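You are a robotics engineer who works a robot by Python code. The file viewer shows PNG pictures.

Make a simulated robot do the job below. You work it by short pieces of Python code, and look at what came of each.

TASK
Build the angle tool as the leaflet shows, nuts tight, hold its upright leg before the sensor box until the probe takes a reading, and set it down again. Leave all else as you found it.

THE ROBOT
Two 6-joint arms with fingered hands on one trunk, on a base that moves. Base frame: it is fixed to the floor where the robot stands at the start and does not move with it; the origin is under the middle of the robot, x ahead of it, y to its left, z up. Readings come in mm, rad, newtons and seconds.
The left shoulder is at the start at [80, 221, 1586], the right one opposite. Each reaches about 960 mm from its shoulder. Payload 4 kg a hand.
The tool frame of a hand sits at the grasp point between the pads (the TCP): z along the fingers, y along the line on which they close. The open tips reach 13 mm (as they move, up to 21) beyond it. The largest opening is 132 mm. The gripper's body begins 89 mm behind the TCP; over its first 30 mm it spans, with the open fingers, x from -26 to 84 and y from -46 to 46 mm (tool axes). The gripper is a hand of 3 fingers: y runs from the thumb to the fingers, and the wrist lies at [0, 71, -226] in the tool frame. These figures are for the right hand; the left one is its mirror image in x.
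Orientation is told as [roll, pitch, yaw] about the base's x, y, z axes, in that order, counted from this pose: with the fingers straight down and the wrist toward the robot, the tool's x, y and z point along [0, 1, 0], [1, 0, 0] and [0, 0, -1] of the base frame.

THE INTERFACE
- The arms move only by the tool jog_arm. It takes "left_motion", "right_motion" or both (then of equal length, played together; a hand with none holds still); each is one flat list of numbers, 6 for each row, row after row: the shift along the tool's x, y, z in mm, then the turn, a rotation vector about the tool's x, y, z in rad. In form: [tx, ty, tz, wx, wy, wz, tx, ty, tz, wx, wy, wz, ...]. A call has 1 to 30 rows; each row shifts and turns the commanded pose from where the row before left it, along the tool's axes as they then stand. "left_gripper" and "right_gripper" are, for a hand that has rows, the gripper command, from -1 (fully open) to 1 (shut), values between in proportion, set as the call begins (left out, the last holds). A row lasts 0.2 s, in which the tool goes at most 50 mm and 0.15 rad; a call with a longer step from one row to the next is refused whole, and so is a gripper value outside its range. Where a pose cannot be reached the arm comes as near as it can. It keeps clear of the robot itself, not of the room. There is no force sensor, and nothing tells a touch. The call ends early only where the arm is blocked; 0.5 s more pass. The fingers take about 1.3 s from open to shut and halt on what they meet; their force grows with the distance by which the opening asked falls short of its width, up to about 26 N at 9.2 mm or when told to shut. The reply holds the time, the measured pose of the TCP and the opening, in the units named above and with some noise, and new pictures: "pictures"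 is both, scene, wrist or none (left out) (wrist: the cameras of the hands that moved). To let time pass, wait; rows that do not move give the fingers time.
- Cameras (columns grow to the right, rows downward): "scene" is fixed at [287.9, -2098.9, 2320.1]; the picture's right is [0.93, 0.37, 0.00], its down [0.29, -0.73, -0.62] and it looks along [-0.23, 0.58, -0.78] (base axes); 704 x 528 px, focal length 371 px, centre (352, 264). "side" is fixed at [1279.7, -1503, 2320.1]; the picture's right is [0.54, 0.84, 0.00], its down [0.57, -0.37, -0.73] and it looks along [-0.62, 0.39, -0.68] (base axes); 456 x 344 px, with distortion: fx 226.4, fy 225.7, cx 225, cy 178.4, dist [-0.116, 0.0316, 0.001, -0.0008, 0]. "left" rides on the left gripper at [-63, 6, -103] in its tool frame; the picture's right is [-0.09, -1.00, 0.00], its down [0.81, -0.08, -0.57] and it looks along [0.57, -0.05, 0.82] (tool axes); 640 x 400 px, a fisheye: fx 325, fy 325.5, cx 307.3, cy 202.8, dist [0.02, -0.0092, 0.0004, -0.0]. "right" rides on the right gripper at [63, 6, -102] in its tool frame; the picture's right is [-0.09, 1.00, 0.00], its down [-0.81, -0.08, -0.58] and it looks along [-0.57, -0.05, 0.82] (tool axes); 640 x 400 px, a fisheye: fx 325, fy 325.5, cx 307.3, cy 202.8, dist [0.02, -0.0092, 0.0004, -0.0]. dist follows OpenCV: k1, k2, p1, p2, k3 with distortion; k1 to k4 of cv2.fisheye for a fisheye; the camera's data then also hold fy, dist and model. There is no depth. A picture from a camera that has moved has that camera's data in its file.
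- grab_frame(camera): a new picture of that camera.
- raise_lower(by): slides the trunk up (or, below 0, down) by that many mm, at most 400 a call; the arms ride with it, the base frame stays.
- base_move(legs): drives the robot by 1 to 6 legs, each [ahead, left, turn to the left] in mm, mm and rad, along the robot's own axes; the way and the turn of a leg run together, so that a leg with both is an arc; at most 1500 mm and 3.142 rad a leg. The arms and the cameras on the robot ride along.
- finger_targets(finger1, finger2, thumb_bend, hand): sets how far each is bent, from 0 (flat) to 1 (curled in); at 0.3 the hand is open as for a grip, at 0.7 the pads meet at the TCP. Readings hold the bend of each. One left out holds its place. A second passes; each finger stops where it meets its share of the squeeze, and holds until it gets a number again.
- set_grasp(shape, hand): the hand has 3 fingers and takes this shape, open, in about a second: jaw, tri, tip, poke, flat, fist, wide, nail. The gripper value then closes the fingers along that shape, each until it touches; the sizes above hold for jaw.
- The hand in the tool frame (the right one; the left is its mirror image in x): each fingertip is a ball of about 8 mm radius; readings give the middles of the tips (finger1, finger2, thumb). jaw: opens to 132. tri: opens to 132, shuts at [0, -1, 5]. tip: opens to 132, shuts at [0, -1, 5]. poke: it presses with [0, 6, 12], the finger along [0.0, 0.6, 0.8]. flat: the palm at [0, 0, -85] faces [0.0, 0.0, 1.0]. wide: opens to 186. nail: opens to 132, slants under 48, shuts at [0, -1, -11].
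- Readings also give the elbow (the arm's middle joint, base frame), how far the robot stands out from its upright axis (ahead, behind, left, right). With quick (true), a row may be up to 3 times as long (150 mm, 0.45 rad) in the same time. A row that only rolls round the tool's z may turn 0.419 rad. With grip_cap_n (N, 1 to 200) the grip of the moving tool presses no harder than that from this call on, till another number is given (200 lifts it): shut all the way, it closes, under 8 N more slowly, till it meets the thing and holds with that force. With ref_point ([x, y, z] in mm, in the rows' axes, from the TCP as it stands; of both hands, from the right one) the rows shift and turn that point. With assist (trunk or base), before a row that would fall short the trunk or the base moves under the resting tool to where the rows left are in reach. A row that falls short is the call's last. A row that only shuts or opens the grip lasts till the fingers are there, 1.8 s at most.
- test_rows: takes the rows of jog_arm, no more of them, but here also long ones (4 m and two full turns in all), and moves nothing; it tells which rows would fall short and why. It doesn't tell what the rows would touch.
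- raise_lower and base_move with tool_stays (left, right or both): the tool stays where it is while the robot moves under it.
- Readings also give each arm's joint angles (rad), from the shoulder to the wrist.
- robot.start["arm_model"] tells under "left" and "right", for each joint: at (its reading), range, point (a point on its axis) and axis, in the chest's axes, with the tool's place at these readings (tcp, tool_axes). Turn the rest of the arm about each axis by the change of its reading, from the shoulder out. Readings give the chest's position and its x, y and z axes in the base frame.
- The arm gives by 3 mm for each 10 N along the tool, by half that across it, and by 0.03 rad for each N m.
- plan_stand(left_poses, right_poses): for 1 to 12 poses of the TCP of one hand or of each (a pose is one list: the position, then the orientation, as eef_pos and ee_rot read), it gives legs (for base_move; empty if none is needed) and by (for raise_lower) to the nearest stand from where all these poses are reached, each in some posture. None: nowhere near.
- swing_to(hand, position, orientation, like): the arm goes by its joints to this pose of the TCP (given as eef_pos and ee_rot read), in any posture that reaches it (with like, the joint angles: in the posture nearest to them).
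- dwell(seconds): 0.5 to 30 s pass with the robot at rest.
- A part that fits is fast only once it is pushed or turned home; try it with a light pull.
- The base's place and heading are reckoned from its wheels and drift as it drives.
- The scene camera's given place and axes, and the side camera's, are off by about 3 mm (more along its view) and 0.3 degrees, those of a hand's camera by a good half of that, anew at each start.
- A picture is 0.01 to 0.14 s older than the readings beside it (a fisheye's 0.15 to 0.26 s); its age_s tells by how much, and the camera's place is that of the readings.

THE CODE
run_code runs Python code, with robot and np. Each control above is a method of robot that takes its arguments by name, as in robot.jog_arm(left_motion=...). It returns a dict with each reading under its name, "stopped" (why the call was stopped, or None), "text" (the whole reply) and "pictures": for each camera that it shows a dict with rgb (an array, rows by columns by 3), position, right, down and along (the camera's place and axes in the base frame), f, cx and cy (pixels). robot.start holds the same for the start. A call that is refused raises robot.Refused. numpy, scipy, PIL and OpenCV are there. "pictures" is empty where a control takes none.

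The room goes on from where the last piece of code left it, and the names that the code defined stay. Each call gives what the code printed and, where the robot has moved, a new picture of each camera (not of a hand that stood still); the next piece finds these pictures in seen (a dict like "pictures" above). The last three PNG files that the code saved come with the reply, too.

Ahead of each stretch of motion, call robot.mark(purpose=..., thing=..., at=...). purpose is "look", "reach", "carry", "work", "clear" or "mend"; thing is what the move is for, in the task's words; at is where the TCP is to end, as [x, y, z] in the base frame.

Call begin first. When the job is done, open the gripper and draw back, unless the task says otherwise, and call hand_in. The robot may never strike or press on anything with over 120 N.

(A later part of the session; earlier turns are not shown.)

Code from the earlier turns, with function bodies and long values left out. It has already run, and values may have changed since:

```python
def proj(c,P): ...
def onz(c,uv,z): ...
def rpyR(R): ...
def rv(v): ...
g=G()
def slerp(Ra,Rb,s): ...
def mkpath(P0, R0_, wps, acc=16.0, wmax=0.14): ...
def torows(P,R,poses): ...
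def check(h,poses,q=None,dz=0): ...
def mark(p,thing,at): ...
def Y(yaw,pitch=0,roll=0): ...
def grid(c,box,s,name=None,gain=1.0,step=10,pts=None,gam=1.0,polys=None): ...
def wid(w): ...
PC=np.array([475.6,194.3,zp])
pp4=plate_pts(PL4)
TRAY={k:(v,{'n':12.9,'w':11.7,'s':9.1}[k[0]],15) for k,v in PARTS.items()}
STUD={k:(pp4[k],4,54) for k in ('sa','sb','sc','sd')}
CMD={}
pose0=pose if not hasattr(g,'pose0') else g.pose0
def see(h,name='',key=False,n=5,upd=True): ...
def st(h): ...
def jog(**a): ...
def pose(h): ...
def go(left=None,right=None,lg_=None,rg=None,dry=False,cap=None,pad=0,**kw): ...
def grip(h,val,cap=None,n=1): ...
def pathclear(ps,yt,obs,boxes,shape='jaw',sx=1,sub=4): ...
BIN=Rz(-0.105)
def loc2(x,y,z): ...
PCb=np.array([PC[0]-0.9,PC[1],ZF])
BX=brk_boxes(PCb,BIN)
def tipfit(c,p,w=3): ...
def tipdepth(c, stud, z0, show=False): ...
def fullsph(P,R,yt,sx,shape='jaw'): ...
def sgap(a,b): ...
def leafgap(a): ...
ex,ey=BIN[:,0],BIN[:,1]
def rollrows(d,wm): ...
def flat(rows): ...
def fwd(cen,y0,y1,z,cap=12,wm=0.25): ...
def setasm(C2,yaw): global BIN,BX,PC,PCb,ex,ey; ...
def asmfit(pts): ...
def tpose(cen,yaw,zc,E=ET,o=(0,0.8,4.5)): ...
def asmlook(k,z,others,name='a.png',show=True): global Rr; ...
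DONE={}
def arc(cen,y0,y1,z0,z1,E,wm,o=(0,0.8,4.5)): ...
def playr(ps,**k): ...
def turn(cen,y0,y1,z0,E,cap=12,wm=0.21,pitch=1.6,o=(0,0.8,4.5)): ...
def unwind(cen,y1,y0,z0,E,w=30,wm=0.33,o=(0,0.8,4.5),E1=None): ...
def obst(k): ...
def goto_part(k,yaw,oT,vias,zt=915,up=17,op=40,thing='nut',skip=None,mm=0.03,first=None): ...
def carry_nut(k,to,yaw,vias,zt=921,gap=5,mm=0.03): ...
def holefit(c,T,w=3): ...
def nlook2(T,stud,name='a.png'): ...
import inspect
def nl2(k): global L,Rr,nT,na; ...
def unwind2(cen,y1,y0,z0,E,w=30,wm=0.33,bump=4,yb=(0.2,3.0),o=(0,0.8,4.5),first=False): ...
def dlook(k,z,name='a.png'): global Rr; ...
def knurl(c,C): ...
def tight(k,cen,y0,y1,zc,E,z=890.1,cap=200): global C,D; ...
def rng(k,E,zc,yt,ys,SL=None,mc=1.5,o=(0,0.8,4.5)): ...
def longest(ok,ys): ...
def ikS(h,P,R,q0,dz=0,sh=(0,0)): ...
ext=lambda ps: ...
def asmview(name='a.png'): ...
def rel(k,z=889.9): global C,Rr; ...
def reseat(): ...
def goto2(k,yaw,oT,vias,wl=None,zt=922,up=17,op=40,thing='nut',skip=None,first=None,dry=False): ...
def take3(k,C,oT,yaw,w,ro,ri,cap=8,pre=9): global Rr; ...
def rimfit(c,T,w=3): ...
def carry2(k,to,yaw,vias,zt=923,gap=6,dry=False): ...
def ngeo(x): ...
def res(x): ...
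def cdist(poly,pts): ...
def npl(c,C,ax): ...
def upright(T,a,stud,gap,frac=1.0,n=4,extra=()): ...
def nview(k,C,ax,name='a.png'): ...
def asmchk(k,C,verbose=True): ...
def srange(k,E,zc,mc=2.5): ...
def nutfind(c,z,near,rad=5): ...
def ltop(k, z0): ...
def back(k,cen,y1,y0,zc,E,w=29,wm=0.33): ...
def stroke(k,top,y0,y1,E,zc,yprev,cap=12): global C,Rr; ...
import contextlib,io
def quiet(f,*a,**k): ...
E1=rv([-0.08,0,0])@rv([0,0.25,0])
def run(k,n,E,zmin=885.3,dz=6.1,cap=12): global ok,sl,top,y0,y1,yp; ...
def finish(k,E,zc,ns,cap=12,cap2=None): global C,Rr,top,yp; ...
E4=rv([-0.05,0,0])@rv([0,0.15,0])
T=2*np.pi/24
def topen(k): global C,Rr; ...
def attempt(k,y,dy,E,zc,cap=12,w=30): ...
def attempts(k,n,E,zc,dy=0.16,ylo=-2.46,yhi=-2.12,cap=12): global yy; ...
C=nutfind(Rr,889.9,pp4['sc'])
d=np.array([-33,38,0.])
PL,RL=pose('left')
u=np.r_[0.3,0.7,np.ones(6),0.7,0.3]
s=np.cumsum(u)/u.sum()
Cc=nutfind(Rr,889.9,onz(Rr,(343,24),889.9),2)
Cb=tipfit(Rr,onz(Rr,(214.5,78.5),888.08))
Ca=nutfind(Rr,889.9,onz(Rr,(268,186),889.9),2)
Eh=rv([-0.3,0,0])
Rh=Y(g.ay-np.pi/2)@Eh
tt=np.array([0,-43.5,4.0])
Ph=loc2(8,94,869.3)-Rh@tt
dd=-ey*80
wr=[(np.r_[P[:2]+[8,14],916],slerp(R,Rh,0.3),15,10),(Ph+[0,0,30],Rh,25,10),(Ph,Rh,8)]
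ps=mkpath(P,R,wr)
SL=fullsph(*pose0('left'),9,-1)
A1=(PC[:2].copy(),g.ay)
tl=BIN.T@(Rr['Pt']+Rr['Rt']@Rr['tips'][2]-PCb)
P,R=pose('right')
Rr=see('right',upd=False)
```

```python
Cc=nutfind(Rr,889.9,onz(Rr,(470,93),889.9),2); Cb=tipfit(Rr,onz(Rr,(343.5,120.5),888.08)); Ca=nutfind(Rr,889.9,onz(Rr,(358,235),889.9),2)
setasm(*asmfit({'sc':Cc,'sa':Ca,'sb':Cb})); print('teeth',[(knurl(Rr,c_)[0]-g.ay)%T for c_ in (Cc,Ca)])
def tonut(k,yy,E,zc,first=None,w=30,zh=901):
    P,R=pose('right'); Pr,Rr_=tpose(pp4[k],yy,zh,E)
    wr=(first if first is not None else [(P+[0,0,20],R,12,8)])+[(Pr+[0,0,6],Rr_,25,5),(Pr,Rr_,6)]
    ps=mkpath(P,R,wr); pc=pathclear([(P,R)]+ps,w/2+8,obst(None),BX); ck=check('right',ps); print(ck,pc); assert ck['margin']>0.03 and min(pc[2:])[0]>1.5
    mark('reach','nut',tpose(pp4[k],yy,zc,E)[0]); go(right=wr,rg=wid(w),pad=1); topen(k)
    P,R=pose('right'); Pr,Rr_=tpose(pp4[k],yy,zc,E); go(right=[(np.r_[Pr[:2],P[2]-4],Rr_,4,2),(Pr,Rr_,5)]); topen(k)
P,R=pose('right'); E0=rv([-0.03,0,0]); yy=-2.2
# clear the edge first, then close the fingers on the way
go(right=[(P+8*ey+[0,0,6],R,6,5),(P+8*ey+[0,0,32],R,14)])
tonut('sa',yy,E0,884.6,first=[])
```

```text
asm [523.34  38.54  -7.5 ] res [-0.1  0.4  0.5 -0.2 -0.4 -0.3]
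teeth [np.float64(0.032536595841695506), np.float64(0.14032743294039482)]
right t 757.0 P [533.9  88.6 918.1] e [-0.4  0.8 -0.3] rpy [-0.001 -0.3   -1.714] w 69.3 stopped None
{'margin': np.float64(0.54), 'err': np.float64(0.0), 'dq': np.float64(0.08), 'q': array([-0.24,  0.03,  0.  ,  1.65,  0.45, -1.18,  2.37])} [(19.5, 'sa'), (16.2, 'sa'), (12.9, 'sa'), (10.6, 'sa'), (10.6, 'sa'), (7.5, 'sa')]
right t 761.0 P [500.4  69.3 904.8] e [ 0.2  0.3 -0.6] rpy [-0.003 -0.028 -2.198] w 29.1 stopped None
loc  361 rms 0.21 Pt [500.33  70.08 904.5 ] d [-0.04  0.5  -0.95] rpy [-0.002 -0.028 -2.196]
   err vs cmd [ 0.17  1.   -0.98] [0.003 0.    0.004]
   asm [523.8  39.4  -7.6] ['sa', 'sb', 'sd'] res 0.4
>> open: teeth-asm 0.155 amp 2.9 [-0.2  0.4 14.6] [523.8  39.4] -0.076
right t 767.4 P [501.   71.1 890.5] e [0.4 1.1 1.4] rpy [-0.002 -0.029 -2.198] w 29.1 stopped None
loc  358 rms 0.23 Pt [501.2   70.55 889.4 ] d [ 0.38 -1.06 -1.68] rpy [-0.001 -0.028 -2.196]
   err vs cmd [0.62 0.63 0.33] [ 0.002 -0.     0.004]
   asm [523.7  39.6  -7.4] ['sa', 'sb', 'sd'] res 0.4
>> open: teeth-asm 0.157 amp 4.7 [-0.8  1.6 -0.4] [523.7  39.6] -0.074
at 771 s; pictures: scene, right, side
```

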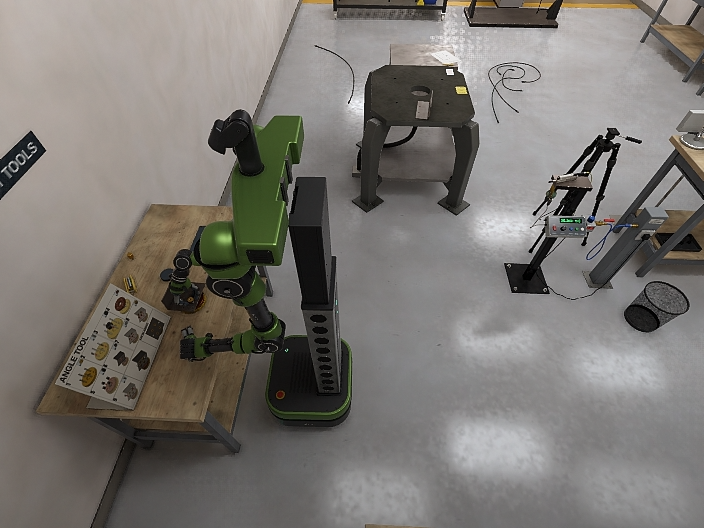

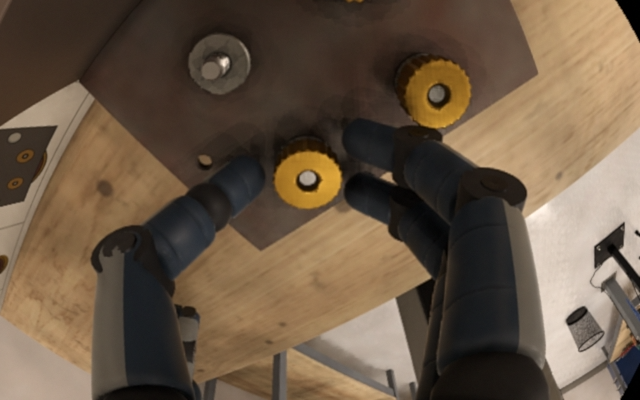

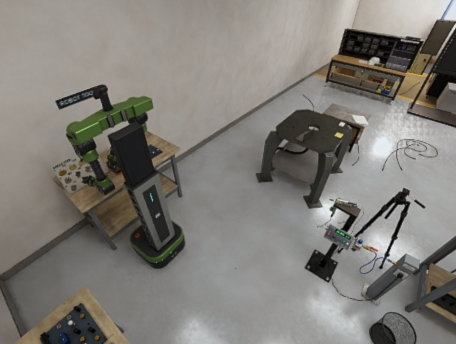

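```python
def snug(k,dy,E,zc,wg=12.5,cap=12,w=29):
    global yy
    k0=(knurl(Rr,C)[0]-g.ay)%T; cen=0.5*(pp4[k]+C); p=tpose(cen,yy,zc,E); mark('work','nut',tpose(cen,yy-dy,zc,E)[0])
    playr([p]*3+[tpose(cen,yy-dy*s,zc,E) for s in (0.45,1.0)],right_gripper=wid(wg),grip_cap_n=cap); tp=g.r['right_fingertips']; yy-=dy
    P,R=CMD['right'][:2]; jog(right_motion=flat(torows(P,R,[(P+[0,0,0.3],R),(P+[0,0,0.6],R)])),right_gripper=wid(w)); print('>> gripped',[t[1] for t in tp]); topen(k)
    adv=(k0-(knurl(Rr,C)[0]-g.ay)+0.08)%T-0.08; print('>> advance %.3f'%adv,'t',g.r['time']); return adv
grip('left',wid(20))
quiet(snug,'sa',0.15,E0,884.6)
```

```text
left t 773.8 P [472.5 216.6 870.2] e [ 0.9 -0.9 -0.6] rpy [ 0.005 -1.198 -0.984] w 20.2 stopped None
[[-12.6, 18.7, 4.5], [11.8, 17.9, 4.8], [0.1, -19.4, 3.3]]
  t 775.5 e [-0.3 -0.2  0.1] rot err [ 0.002 -0.004 -0.004] [14.5, 15.6, -18.0] None
>> gripped [14.5, 15.6, -18.0]
>> open: teeth-asm 0.034 amp 5.9 [ 0.4  0.6 -1. ] [523.6  39.7] -0.075
>> advance 0.122 t 777.0
at 777 s; pictures: scene, right, left, side
```

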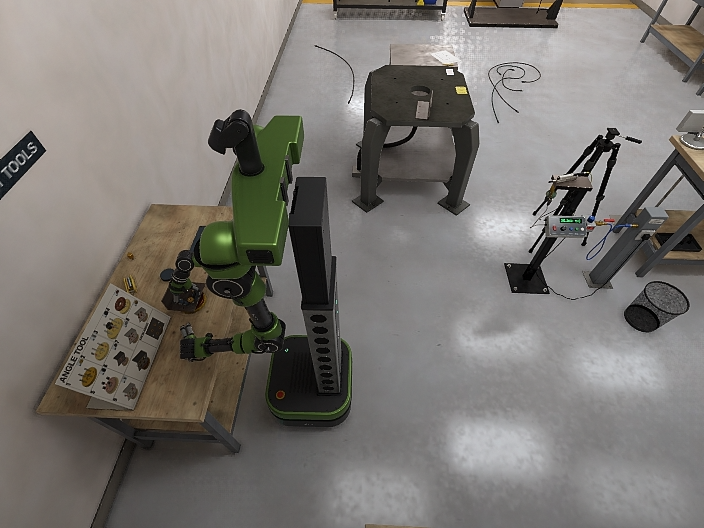

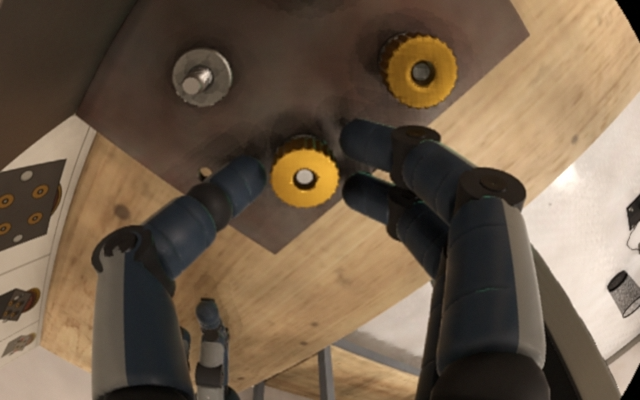

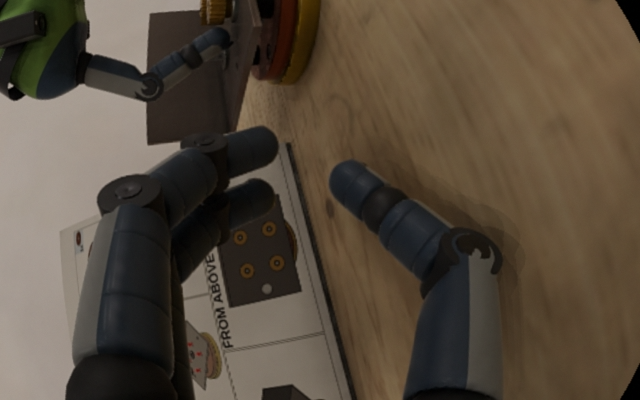

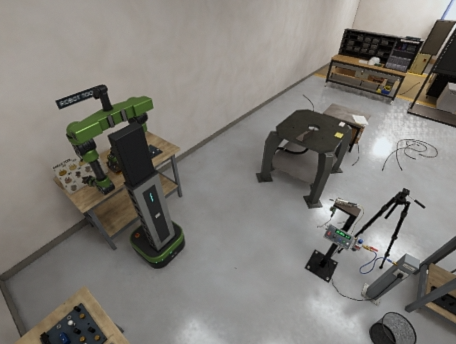

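```python
adv=quiet(snug,'sa',0.15,E0,884.6)
```

```text
t 778.6 e [-1.1  0.2  1. ] rot err [ 0.002  0.001 -0.001] [14.8, 15.8, -18.4] None
>> gripped [14.8, 15.8, -18.4]
>> open: teeth-asm 0.180 amp 6.3 [ 0.8 -0.2 -0.3] [523.6  39.5] -0.076
>> advance 0.116 t 780.2
at 780 s; pictures: scene, right, side
```

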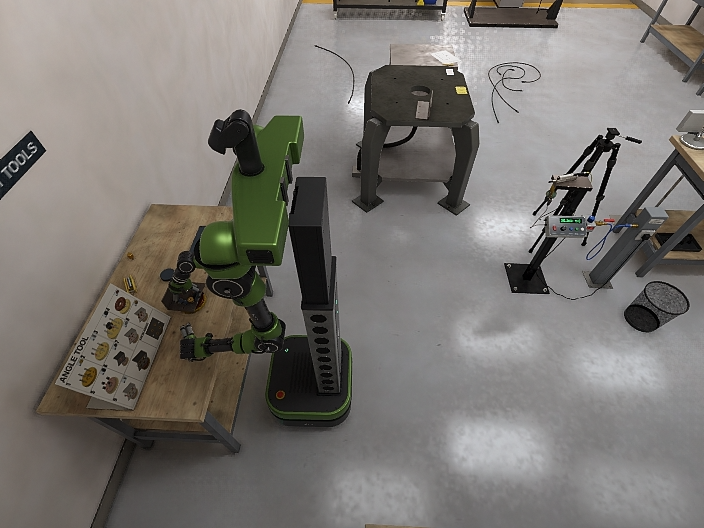

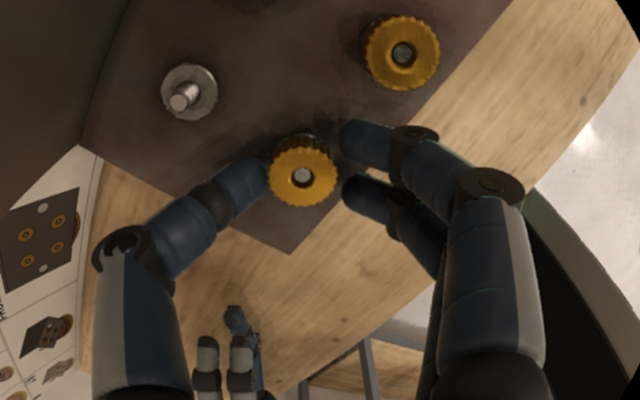

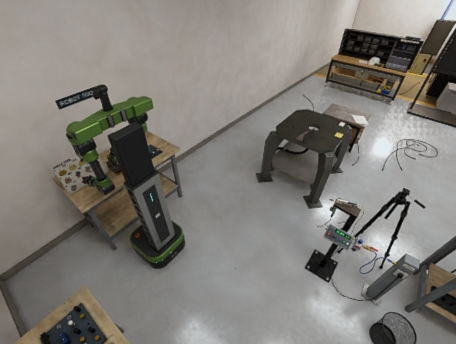

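```python
def snug(k,dy,E,zc,wg=12.5,cap=12,w=29,ystart=None):
    global yy
    k0=(knurl(Rr,C)[0]-g.ay)%T; cen=0.5*(pp4[k]+C); mark('work','nut',tpose(cen,(ystart or yy)-dy,zc,E)[0])
    if ystart is not None and abs(ystart-yy)>0.02: playr(arc(cen,yy,ystart,zc+0.3,zc+0.3,E,0.25)); yy=ystart
    p=tpose(cen,yy,zc,E)
    playr([p]*3+arc(cen,yy,yy-dy,zc,zc,E,0.14),right_gripper=wid(wg),grip_cap_n=cap); tp=g.r['right_fingertips']; yy-=dy
    P,R=CMD['right'][:2]; jog(right_motion=flat(torows(P,R,[(P+[0,0,0.3],R),(P+[0,0,0.6],R)])),right_gripper=wid(w)); print('>> gripped',[t[1] for t in tp]); topen(k)
    adv=(k0-(knurl(Rr,C)[0]-g.ay)+0.08)%T-0.08; print('>> advance %.3f (mod 0.262)'%adv,'t',g.r['time'],'depth',tipdepth(Rr,C,889.9)); return adv
for i in range(2):
    adv=quiet(snug,'sa',0.42,E0,884.6,ystart=-2.1)
    if abs(adv-0.12)>0.04 or np.hypot(*(Rr['Rt'].T@(C-Rr['Pt']))[:2])>3.5: break
```

```text
t 781.4 e [1.1 0.4 0.9] rot err [-0.003  0.002 -0.001] [22.4, 22.2, -24.1] None
  t 783.9 e [ 0.2 -0.2 -0.6] rot err [-0.001 -0.001 -0.001] [14.3, 17.1, -17.6] None
>> gripped [14.3, 17.1, -17.6]
>> open: teeth-asm 0.092 amp 6.1 [-0.6  1.7 -0.8] [523.5  39.3] -0.077
>> advance 0.087 (mod 0.262) t 785.3 depth (1.58, 0.38)
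  t 786.5 e [ 1.2  0.3 -0.3] rot err [ 0.001 -0.003 -0.001] [22.5, 22.6, -24.7] None
  t 789.0 e [ 0.2  0.3 -0. ] rot err [ 0.001  0.    -0.006] [16.3, 15.7, -17.0] None
>> gripped [16.3, 15.7, -17.0]
>> open: teeth-asm 0.084 amp 6.3 [ 0.5  1.7 -0.2] [523.6  39.4] -0.077
>> advance 0.009 (mod 0.262) t 790.5 depth (1.62, 0.38)
at 791 s; pictures: scene, side
```

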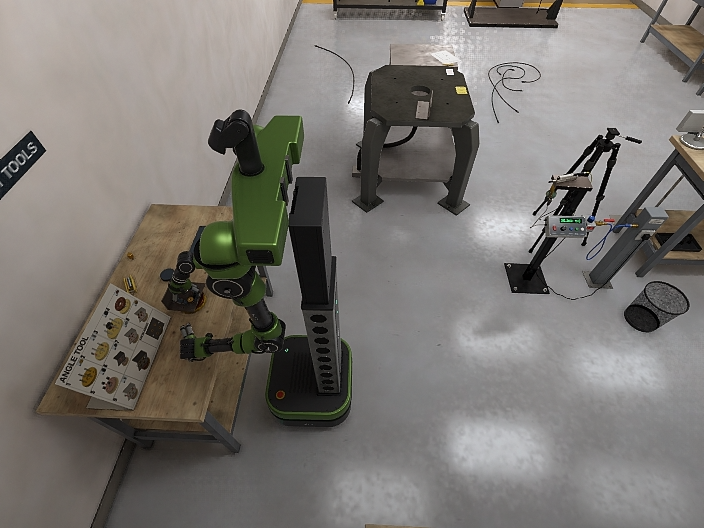

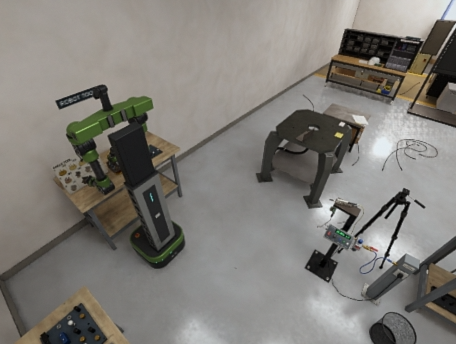

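```python
adv=quiet(snug,'sa',0.16,E0,884.4,wg=9.5,cap=24,ystart=-2.45)
```

```text
t 791.5 e [-1.3 -0.   0.7] rot err [-0.001 -0.001 -0.006] [21.8, 22.5, -24.0] None
  t 793.7 e [-1.3 -1.1  0.1] rot err [-0.001  0.005  0.002] [13.4, 15.1, -18.4] None
>> gripped [13.4, 15.1, -18.4]
>> open: teeth-asm 0.026 amp 6.6 [-1.   0.  -0.1] [523.7  39.6] -0.076
>> advance 0.058 (mod 0.262) t 795.2 depth (1.49, 0.37)
at 795 s; pictures: scene, right, side
```

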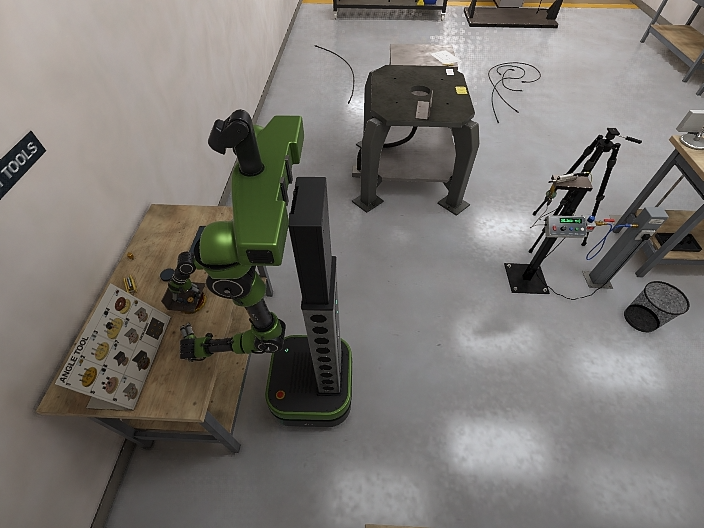

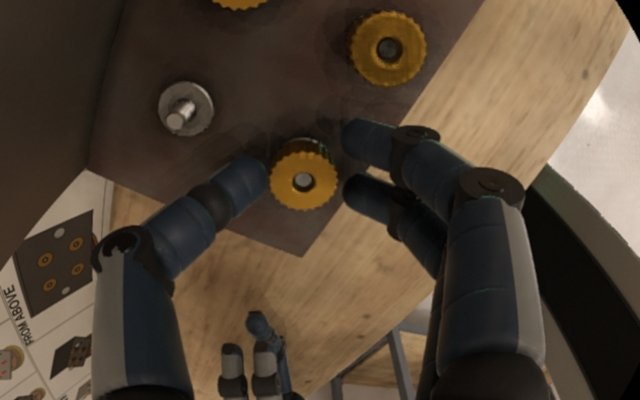

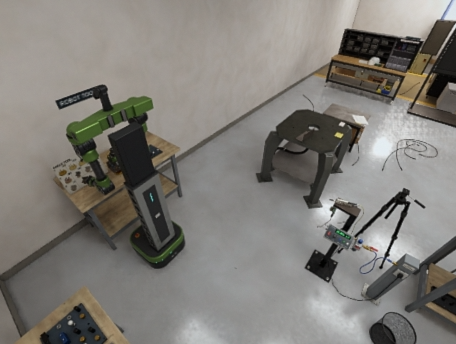

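```python
def creep(k,E,zc,ystart,ylo,wg=9.5,cap=200,dy=0.13,w=29,nstall=2):
    global yy,Rr,C
    wr=lambda a:(a+0.09)%T-0.09
    cen=0.5*(pp4[k]+C); k0=kk=(knurl(Rr,C)[0]-g.ay); mark('work','nut',tpose(cen,ylo,zc,E)[0]); tot=0; stall=0
    if abs(ystart-yy)>0.02: playr(arc(cen,yy,ystart,zc+0.3,zc+0.3,E,0.25)); yy=ystart
    first=True
    while yy-dy>=ylo-1e-6:
        ps=[tpose(cen,yy-dy*s,zc,E) for s in (0.5,1)]
        if first: playr([tpose(cen,yy,zc,E)]*3+ps,right_gripper=wid(wg),grip_cap_n=cap)
        else: playr(ps)
        yy-=dy; tp=np.array(g.r['right_fingertips'])
        if min(tp[:2,1])<9.5 or tp[2,1]>-12.5: print('>> sinking',tp[:,1]); break
        Rr=see('right',upd=False,n=1); C=nutfind(Rr,889.8,pp4[k]); A=asmchk(k,C,False); kn=knurl(Rr,C); adv=wr(kk-(kn[0]-A[1])); kk=kn[0]-A[1]; tot+=adv; t1=Rr['Rt'].T@(C-Rr['Pt'])
        print('>> yaw %.2f adv %.3f amp %.1f'%(yy,adv,kn[1]),t1.round(1),tp[:,1],'asm %.3f'%A[1],g.r['time'])
        stall=stall+1 if (adv<0.03 and not first) else 0; first=False
        if stall>=nstall or np.hypot(t1[0],t1[1]-1.2)>3.5: break
    P,R=CMD['right'][:2]; jog(right_motion=flat(torows(P,R,[(P+[0,0,0.3],R),(P+[0,0,0.6],R)])),right_gripper=wid(w)); topen(k)
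    back_=wr(kk-(knurl(Rr,C)[0]-g.ay)); print('>> total %.3f, on release %.3f'%(tot,back_),'depth',tipdepth(Rr,C,889.8)); return tot+back_,stall
def quiet(f,*a,**k):
    b=io.StringIO()
    try:
        with contextlib.redirect_stdout(b): return f(*a,**k)
    finally: print('\n'.join(l for l in b.getvalue().split('\n') if l.startswith('>>') or 'STOP' in l))
quiet(creep,'sa',E0,884.4,-1.95,-2.7)
```

```text
>> yaw -2.08 adv 0.089 amp 2.1 [-0.4  2.  -0.1] [ 14.8  15.5 -16.8] asm -0.078 798.7
>> yaw -2.21 adv 0.122 amp 2.5 [-0.5  2.  -0.4] [ 14.8  15.5 -16.8] asm -0.077 799.6
>> yaw -2.34 adv 0.130 amp 4.3 [-0.1  2.2 -0.7] [ 14.8  15.5 -16.8] asm -0.075 800.7
>> yaw -2.47 adv 0.119 amp 5.0 [-0.3  2.2 -0.2] [ 14.8  15.5 -17.3] asm -0.081 801.7
>> yaw -2.60 adv 0.122 amp 5.0 [ 0.1  2.2 -0.5] [ 14.8  15.5 -16.1] asm -0.084 802.5
>> open: teeth-asm 0.236 amp 6.1 [-0.8  1.7  0.1] [523.4  39.4] -0.079
>> total 0.581, on release -0.006 depth (1.46, 0.39)
at 804 s; pictures: scene, side
```

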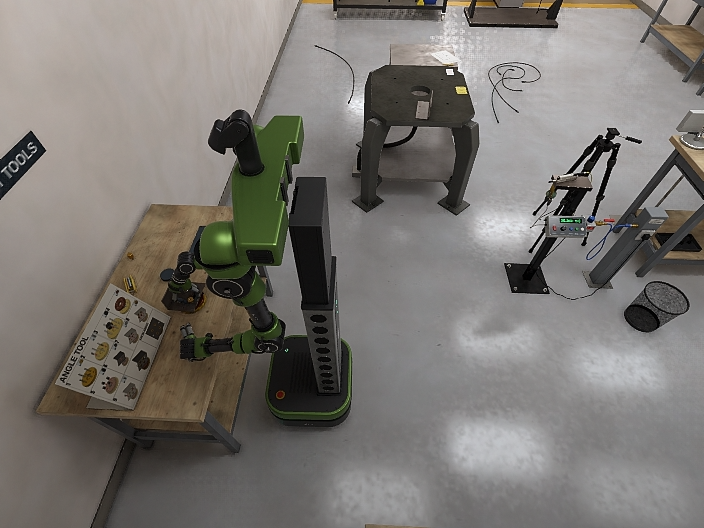

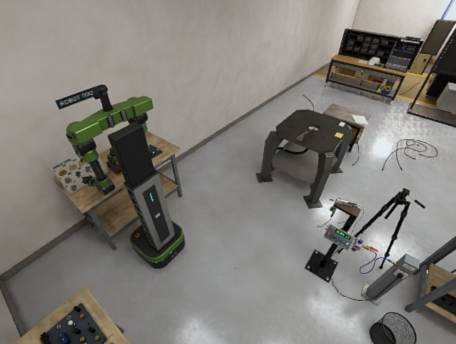

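```python
def creep(k,E,zc,ystart,ylo,wg=9.5,cap=200,dy=0.39,w=29):
    global yy,Rr,C
    wr=lambda a:(a+T/2)%T-T/2
    cen=0.5*(pp4[k]+C); kk=(knurl(Rr,C)[0]-g.ay); mark('work','nut',tpose(cen,ylo,zc,E)[0]); tot=0; stop=False; ya=g.ay
    if abs(ystart-yy)>0.02: playr(arc(cen,yy,ystart,zc+0.3,zc+0.3,E,0.3)); yy=ystart
    first=True
    while yy-dy>=ylo-1e-6:
        ps=arc(cen,yy,yy-dy,zc,zc,E,0.17)
        if first: playr([tpose(cen,yy,zc,E)]*3+ps,right_gripper=wid(wg),grip_cap_n=cap)
        else: playr(ps)
        yy-=dy; tp=np.array(g.r['right_fingertips'])
        if min(tp[:2,1])<9.5 or tp[2,1]>-12.5: print('>> sinking',tp[:,1]); stop=True; break
        Rr=see('right',upd=False,n=2); C=nutfind(Rr,889.6,pp4[k]); A=asmchk(k,C,False); kn=knurl(Rr,C); sl=wr(dy-(kk-(kn[0]-A[1]))); kk=kn[0]-A[1]; tot+=dy-sl; t1=Rr['Rt'].T@(C-Rr['Pt'])
        print('>> yaw %.2f slip %.3f amp %.1f'%(yy,sl,kn[1]),t1.round(1),tp[:,1],'asm %.3f'%A[1],'rot err %.3f'%(rpyR(Rr['Rt'])[2]-rpyR(CMD['right'][1])[2]),g.r['time'])
        if (abs(sl)>0.07 and not first and kn[1]>2) or np.hypot(t1[0],t1[1]-1.2)>3.5 or abs(A[1]-ya)>0.06: stop=True; break
        first=False
    P,R=CMD['right'][:2]; jog(right_motion=flat(torows(P,R,[(P+[0,0,0.3],R),(P+[0,0,0.6],R)])),right_gripper=wid(w)); topen(k)
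    print('>> total %.3f, on release %.3f'%(tot,wr(kk-(knurl(Rr,C)[0]-g.ay))),'depth',tipdepth(Rr,C,889.6)); return stop
print(check('right',[tpose(pp4['sa'],y,884.3,E0) for y in (-2.3,-1.8,-1.4,-1.1)]),rng('sa',E0,884.3,22,[-1.1,-1.4,-1.8]))
quiet(creep,'sa',E0,884.3,-1.1,-2.67)
```

```text
{'margin': np.float64(0.25), 'err': np.float64(0.0), 'dq': np.float64(0.52), 'q': array([-0.2 ,  0.21,  0.  ,  1.37,  0.65, -1.75,  1.36])} [(2.4748440649627588, 'flat'), (2.4748440649627588, 'flat'), (2.4748440649627588, 'flat')]
>> yaw -1.49 slip -0.123 amp 2.5 [-2.6  2.2 -0.6] [ 13.8  17.2 -15.9] asm -0.072 rot err 0.008 808.5
>> yaw -1.88 slip 0.060 amp 1.6 [-2.3  2.2 -0.8] [ 13.8  17.2 -15.9] asm -0.083 rot err 0.021 809.8
>> yaw -2.27 slip 0.123 amp 3.1 [-3.1  2.6 -0.6] [ 12.7  17.7 -15.9] asm -0.077 rot err 0.009 811.2
>> open: teeth-asm 0.192 amp 4.5 [-0.1  1.8  0.4] [523.1  39.4] -0.076
>> total 1.111, on release -0.020 depth (1.58, 0.46)
at 813 s; pictures: scene, right, side
```

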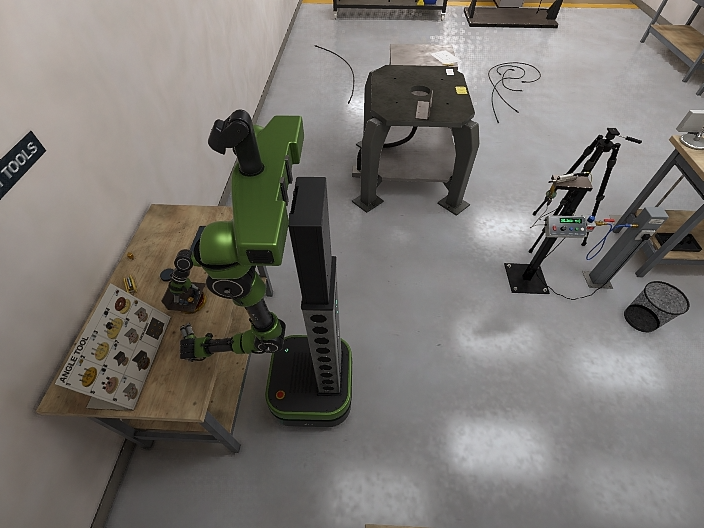

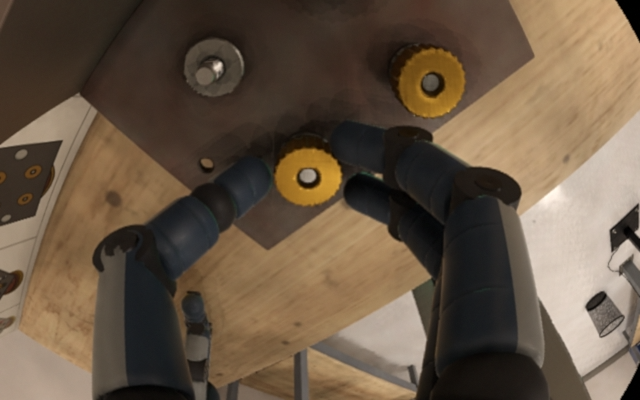

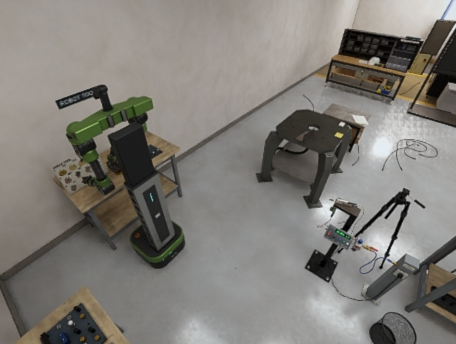

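```python
import inspect
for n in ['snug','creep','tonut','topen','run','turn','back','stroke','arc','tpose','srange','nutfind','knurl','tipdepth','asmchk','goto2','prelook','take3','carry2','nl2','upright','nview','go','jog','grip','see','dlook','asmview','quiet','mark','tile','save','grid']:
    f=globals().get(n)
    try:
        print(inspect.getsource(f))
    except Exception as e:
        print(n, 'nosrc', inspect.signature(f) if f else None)
st()
print(yy, DONE, CMD.keys())
```

```text
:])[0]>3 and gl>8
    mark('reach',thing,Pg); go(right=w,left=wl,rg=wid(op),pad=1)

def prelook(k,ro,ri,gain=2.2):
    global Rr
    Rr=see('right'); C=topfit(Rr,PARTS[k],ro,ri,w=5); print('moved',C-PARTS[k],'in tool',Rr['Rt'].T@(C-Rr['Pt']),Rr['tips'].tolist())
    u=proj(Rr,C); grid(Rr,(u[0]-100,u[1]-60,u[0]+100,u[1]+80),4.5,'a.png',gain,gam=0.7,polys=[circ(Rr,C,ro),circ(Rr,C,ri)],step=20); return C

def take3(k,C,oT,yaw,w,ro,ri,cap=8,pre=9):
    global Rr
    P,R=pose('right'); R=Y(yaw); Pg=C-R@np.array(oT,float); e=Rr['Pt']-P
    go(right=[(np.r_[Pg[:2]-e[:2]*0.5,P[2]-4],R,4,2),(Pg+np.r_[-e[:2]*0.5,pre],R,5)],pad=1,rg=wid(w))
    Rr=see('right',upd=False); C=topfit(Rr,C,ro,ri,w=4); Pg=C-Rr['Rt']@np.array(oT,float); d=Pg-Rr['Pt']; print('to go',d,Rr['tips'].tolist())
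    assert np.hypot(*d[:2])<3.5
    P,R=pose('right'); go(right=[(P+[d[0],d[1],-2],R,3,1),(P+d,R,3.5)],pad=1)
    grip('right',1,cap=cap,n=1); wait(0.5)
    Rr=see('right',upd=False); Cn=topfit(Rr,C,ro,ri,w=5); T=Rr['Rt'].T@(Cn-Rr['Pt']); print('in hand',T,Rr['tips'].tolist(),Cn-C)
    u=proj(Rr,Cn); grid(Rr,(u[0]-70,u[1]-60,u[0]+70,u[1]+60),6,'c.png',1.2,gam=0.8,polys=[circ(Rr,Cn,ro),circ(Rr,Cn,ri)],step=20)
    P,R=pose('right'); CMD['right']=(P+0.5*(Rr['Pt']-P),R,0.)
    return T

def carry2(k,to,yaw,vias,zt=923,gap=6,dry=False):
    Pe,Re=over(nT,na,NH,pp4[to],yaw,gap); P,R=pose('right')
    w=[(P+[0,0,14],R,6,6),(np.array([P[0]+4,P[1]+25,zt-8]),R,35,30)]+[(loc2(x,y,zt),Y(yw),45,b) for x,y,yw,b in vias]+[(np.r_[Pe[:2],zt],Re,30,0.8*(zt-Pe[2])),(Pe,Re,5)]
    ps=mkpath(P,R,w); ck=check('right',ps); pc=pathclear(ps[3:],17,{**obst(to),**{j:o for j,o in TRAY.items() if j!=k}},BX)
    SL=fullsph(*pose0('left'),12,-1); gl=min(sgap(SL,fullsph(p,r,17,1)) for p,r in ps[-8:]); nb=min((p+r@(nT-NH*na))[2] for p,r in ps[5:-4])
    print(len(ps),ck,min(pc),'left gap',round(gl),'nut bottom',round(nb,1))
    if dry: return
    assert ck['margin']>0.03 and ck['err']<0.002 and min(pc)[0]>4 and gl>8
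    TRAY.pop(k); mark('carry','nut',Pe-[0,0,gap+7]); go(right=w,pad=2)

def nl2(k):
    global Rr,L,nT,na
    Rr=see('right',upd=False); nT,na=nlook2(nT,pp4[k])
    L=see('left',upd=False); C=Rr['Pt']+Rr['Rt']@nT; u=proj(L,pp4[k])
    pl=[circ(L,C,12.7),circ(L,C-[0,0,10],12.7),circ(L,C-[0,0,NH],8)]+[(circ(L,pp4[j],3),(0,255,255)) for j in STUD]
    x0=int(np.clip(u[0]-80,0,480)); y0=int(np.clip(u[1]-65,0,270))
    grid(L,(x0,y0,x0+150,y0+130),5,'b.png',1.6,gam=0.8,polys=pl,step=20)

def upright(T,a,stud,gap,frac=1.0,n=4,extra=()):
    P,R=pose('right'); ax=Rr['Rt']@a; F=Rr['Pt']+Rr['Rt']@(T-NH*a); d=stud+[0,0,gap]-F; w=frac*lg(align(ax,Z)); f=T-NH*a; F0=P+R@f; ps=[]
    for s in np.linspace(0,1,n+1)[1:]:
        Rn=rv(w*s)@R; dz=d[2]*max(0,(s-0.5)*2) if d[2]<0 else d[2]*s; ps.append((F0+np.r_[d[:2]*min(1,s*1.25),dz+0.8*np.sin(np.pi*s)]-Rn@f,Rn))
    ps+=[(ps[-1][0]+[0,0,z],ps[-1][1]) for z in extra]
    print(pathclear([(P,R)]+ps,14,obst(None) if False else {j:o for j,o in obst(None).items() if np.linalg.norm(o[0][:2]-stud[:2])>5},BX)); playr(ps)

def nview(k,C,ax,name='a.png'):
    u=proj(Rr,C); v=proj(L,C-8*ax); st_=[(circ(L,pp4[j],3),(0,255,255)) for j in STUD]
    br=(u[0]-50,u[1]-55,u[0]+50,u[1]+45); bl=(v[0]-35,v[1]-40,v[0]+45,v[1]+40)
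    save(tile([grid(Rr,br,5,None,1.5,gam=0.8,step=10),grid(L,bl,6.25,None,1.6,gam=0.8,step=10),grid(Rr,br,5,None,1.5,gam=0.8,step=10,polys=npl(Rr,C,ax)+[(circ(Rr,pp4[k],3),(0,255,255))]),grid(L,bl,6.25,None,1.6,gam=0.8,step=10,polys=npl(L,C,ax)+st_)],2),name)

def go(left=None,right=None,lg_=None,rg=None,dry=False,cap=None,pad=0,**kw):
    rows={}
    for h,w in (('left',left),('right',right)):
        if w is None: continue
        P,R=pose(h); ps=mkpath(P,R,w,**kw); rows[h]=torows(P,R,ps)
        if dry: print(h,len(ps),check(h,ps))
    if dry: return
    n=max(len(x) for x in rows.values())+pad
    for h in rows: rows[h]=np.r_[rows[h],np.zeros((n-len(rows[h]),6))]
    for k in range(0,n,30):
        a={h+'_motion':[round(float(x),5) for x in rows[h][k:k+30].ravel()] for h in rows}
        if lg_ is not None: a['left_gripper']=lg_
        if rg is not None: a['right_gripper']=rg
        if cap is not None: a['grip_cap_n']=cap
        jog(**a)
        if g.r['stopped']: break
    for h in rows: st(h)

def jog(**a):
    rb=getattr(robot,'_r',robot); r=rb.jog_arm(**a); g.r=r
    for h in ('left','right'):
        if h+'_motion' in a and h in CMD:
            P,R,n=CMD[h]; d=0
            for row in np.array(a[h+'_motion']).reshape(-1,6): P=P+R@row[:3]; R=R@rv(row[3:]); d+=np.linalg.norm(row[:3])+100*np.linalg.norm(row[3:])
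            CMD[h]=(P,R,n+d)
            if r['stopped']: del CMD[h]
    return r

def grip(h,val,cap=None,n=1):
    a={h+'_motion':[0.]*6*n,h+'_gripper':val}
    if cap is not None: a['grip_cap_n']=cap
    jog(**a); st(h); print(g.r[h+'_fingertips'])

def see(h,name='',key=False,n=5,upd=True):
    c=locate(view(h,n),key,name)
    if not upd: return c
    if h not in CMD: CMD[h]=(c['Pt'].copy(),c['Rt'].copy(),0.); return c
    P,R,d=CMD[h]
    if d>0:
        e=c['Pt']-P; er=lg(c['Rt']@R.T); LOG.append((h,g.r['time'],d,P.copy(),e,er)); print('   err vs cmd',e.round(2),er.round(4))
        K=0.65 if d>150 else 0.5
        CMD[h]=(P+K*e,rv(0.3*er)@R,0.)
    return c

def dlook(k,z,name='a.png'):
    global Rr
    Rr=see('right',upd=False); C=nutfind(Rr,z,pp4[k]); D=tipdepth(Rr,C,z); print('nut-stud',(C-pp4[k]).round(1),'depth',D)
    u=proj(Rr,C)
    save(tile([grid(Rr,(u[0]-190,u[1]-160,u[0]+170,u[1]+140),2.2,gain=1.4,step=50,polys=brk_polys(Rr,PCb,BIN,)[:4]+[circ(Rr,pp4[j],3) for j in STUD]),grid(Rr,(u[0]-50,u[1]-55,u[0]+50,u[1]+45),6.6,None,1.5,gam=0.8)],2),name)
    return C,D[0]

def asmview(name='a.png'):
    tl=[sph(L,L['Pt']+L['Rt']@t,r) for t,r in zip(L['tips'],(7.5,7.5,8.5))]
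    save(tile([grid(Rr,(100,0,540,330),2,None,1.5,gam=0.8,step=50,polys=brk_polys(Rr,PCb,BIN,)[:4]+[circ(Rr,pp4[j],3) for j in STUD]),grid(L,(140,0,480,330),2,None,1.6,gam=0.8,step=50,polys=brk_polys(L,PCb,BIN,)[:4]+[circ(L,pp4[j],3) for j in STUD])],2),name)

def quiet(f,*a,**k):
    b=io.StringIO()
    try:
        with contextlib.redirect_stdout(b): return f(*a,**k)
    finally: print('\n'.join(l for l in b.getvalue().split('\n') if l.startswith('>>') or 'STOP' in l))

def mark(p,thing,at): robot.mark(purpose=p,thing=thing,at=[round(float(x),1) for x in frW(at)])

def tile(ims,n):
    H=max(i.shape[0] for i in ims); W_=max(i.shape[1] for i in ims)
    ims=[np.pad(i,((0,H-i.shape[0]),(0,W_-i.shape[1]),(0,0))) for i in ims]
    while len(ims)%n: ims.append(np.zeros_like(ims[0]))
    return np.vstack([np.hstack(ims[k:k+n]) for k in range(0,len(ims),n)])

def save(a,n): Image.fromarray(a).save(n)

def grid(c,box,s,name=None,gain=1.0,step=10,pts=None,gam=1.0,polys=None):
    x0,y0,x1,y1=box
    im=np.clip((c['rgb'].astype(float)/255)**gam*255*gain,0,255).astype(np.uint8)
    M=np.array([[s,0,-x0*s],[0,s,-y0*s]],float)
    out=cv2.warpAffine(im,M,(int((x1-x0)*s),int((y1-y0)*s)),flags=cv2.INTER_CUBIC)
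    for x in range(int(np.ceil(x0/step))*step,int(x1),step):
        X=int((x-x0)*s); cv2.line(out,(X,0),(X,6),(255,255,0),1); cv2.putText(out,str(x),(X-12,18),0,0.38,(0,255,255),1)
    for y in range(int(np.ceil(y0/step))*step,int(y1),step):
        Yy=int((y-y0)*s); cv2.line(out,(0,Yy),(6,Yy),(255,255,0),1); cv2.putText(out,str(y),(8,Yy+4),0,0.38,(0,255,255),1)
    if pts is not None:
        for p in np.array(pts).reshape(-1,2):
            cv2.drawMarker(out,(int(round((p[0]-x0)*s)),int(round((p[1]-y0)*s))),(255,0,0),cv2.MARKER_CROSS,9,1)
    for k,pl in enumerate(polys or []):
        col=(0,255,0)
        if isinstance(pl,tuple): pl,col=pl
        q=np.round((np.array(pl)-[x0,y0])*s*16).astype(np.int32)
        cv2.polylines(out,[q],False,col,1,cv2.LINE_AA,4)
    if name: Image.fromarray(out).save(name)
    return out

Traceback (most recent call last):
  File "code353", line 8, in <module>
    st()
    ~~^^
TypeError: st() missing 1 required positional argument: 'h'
at 813 s; pictures: none, as the robot has not moved
```

```python
st('right'); st('left')
print(yy, DONE, CMD.keys(),TRAY)
```

```text
right t 812.6 P [500.5  70.7 890.2] e [0.1 0.3 0.3] rpy [ 0.002 -0.027 -2.269] w 27.9 stopped None
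left t 812.6 P [472.1 216.9 870.4] e [ 0.5 -0.6 -0.4] rpy [ 0.004 -1.198 -0.983] w 20.2 stopped None
-2.2700000000000005 {'sd': 889.9, 'sa': 889.9, 'sc': 889.9} dict_keys(['right', 'left']) {'nutB': (array([ 487.8, -336.3,  851.7]), 12.9, 15), 'b1': (array([ 438., -355.,  878.]), 9, 40), 'b2': (array([ 437., -411.,  878.]), 9, 40)}
at 813 s; pictures: none, as the robot has not moved
```

```python
topen('sa'); print(Rr['tips'], g.r['right_fingertips'])
L=see('left',upd=False); asmview('a.png')
print(srange('sd',E0,884.4), srange('sc',E4,884.7), srange('sb',E4,884.7))
print({k:pp4[k].round(1) for k in STUD})
```

```text
loc  331 rms 0.21 Pt [500.51  70.74 890.27] d [ 0.78  0.37 -0.25] rpy [ 0.003 -0.027 -2.269]
   asm [523.1  39.4  -7.6] ['sa', 'sb', 'sd'] res 0.2
>> open: teeth-asm 0.193 amp 4.6 [-0.1  1.9  0.4] [523.1  39.4] -0.076
[[ 12.8  18.5   3.6]
 [-12.3  22.2   4.9]
 [  0.6 -21.1   2. ]] [[12.8, 18.5, 3.6], [-12.3, 22.2, 4.9], [0.6, -21.1, 2.0]]
loc  163 rms 0.30 Pt [472.05 217.5  869.59] d [-0.61  0.79 -1.04] rpy [ 0.002 -1.197 -0.98 ]
(-1.78, -2.8, 2.7) (-1.1, -2.3, 1.2) (-1.1, -2.3, 1.2)
{'sa': array([499.4,  69.2, 888.1]), 'sb': array([551.1,  65.2, 888.1]), 'sc': array([546.8,   9.5, 888.1]), 'sd': array([495.2,  13.5, 888.1])}
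at 813 s; pictures: a.png
```

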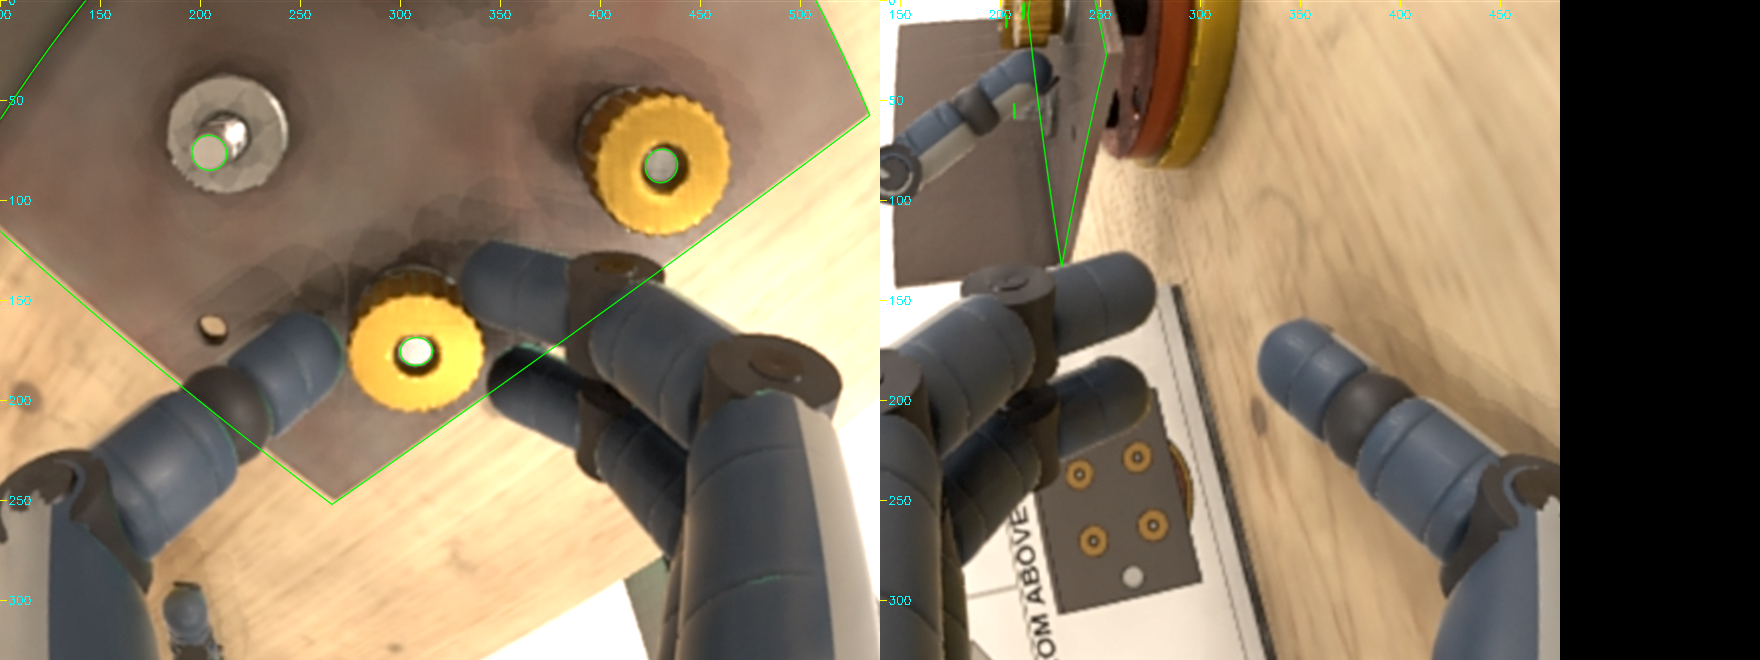

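```python
adv=quiet(snug,'sa',0.18,E0,884.4,wg=9.5,cap=200)
print(yy)
```

```text
>> gripped [15.2, 14.8, -17.2]
>> open: teeth-asm 0.190 amp 6.4 [ 0.4  0.8 -0.3] [523.3  39.5] -0.076
>> advance 0.002 (mod 0.262) t 815.8 depth (1.29, 0.41)
-2.4500000000000006
at 816 s; pictures: scene, right, side
```

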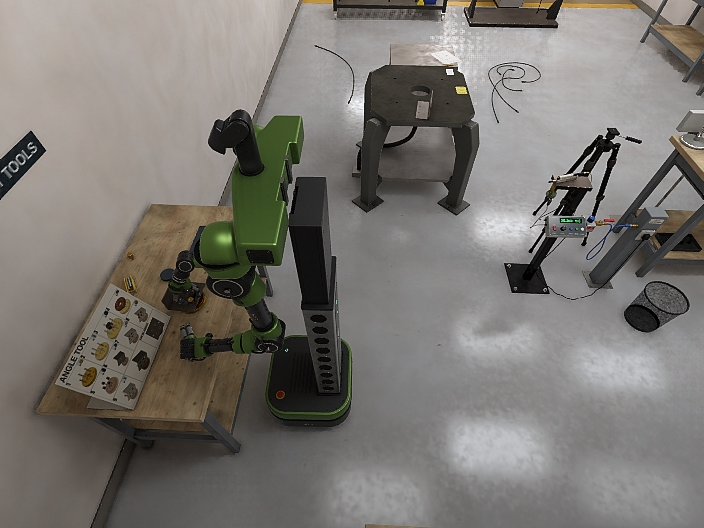

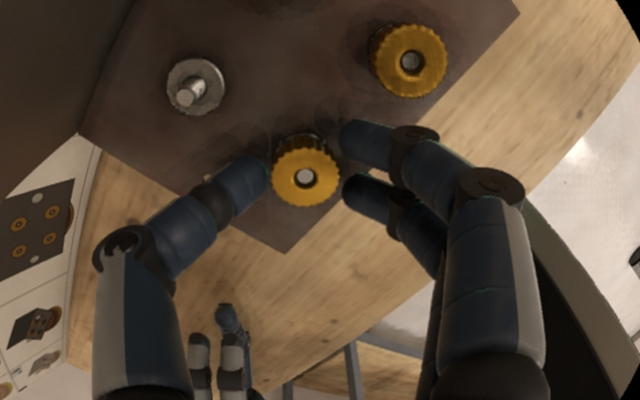

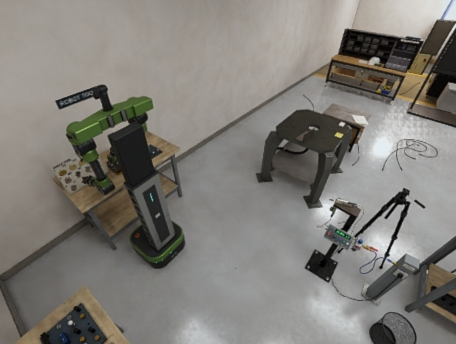

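```python
yy=-1.8
quiet(tonut,'sd',yy,E0,884.4)
print(tipdepth(Rr,C,889.9))
u=proj(Rr,C); grid(Rr,(u[0]-150,u[1]-110,u[0]+150,u[1]+110),3,'a.png',1.4,gam=0.8,step=50);
```

```text
>> open: teeth-asm 0.235 amp 2.0 [ 0.3  0.1 16.6] [523.4  39.4] -0.076
>> open: teeth-asm 0.229 amp 1.9 [-1.3  0.7 -0.8] [523.7  38.9] -0.079
(1.3, 0.48)
at 819 s; pictures: scene, right, side, a.png
```

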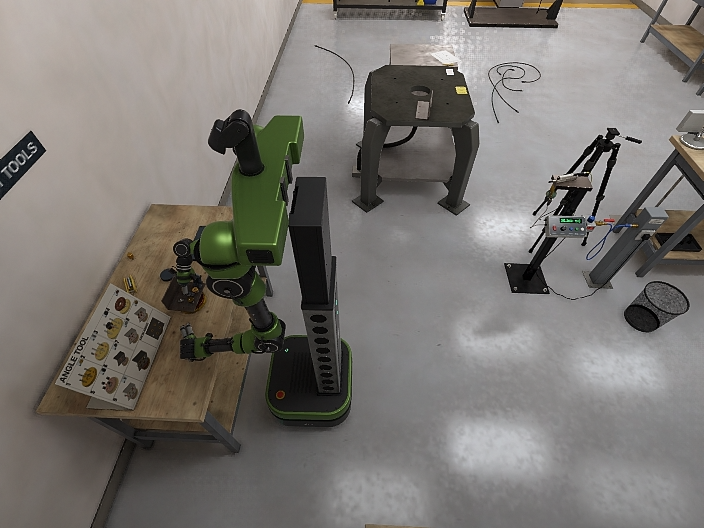

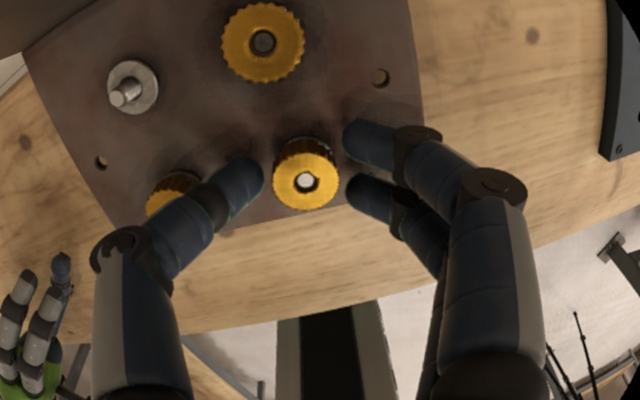

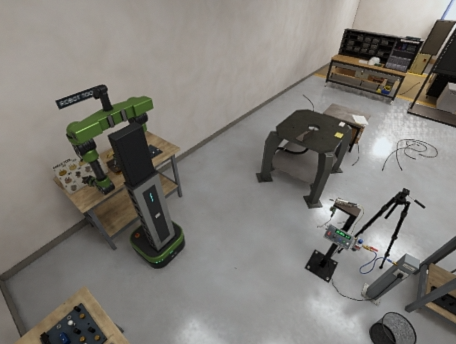

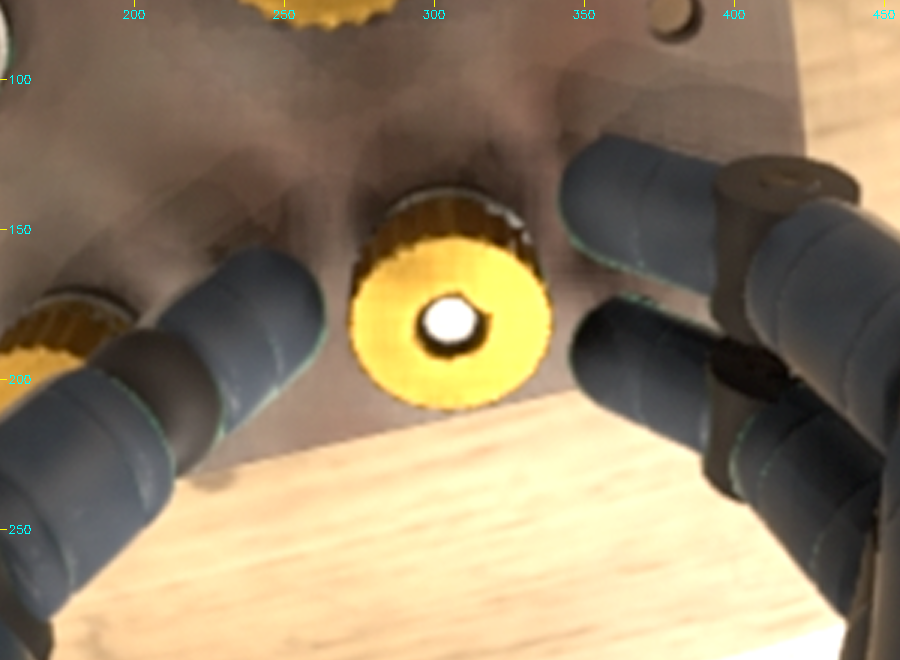

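```python
s_=quiet(creep,'sd',E0,884.4,-1.8,-2.6)
print(s_,yy)
```

```text
>> yaw -2.19 slip 0.084 amp 2.3 [-2.3  1.6 -1.6] [ 12.8  16.9 -17.4] asm -0.080 rot err 0.015 822.0
>> yaw -2.58 slip 0.058 amp 4.7 [-3.9  2.6 -2.1] [ 11.7  17.8 -15.5] asm -0.115 rot err 0.011 823.3
>> open: teeth-asm 0.110 amp 5.0 [-3.9  3.7 -1.2] [521.3  40.3] -0.111
>> total 0.638, on release 0.005 depth (1.29, 0.41)
True -2.58
at 825 s; pictures: scene, right, side
```

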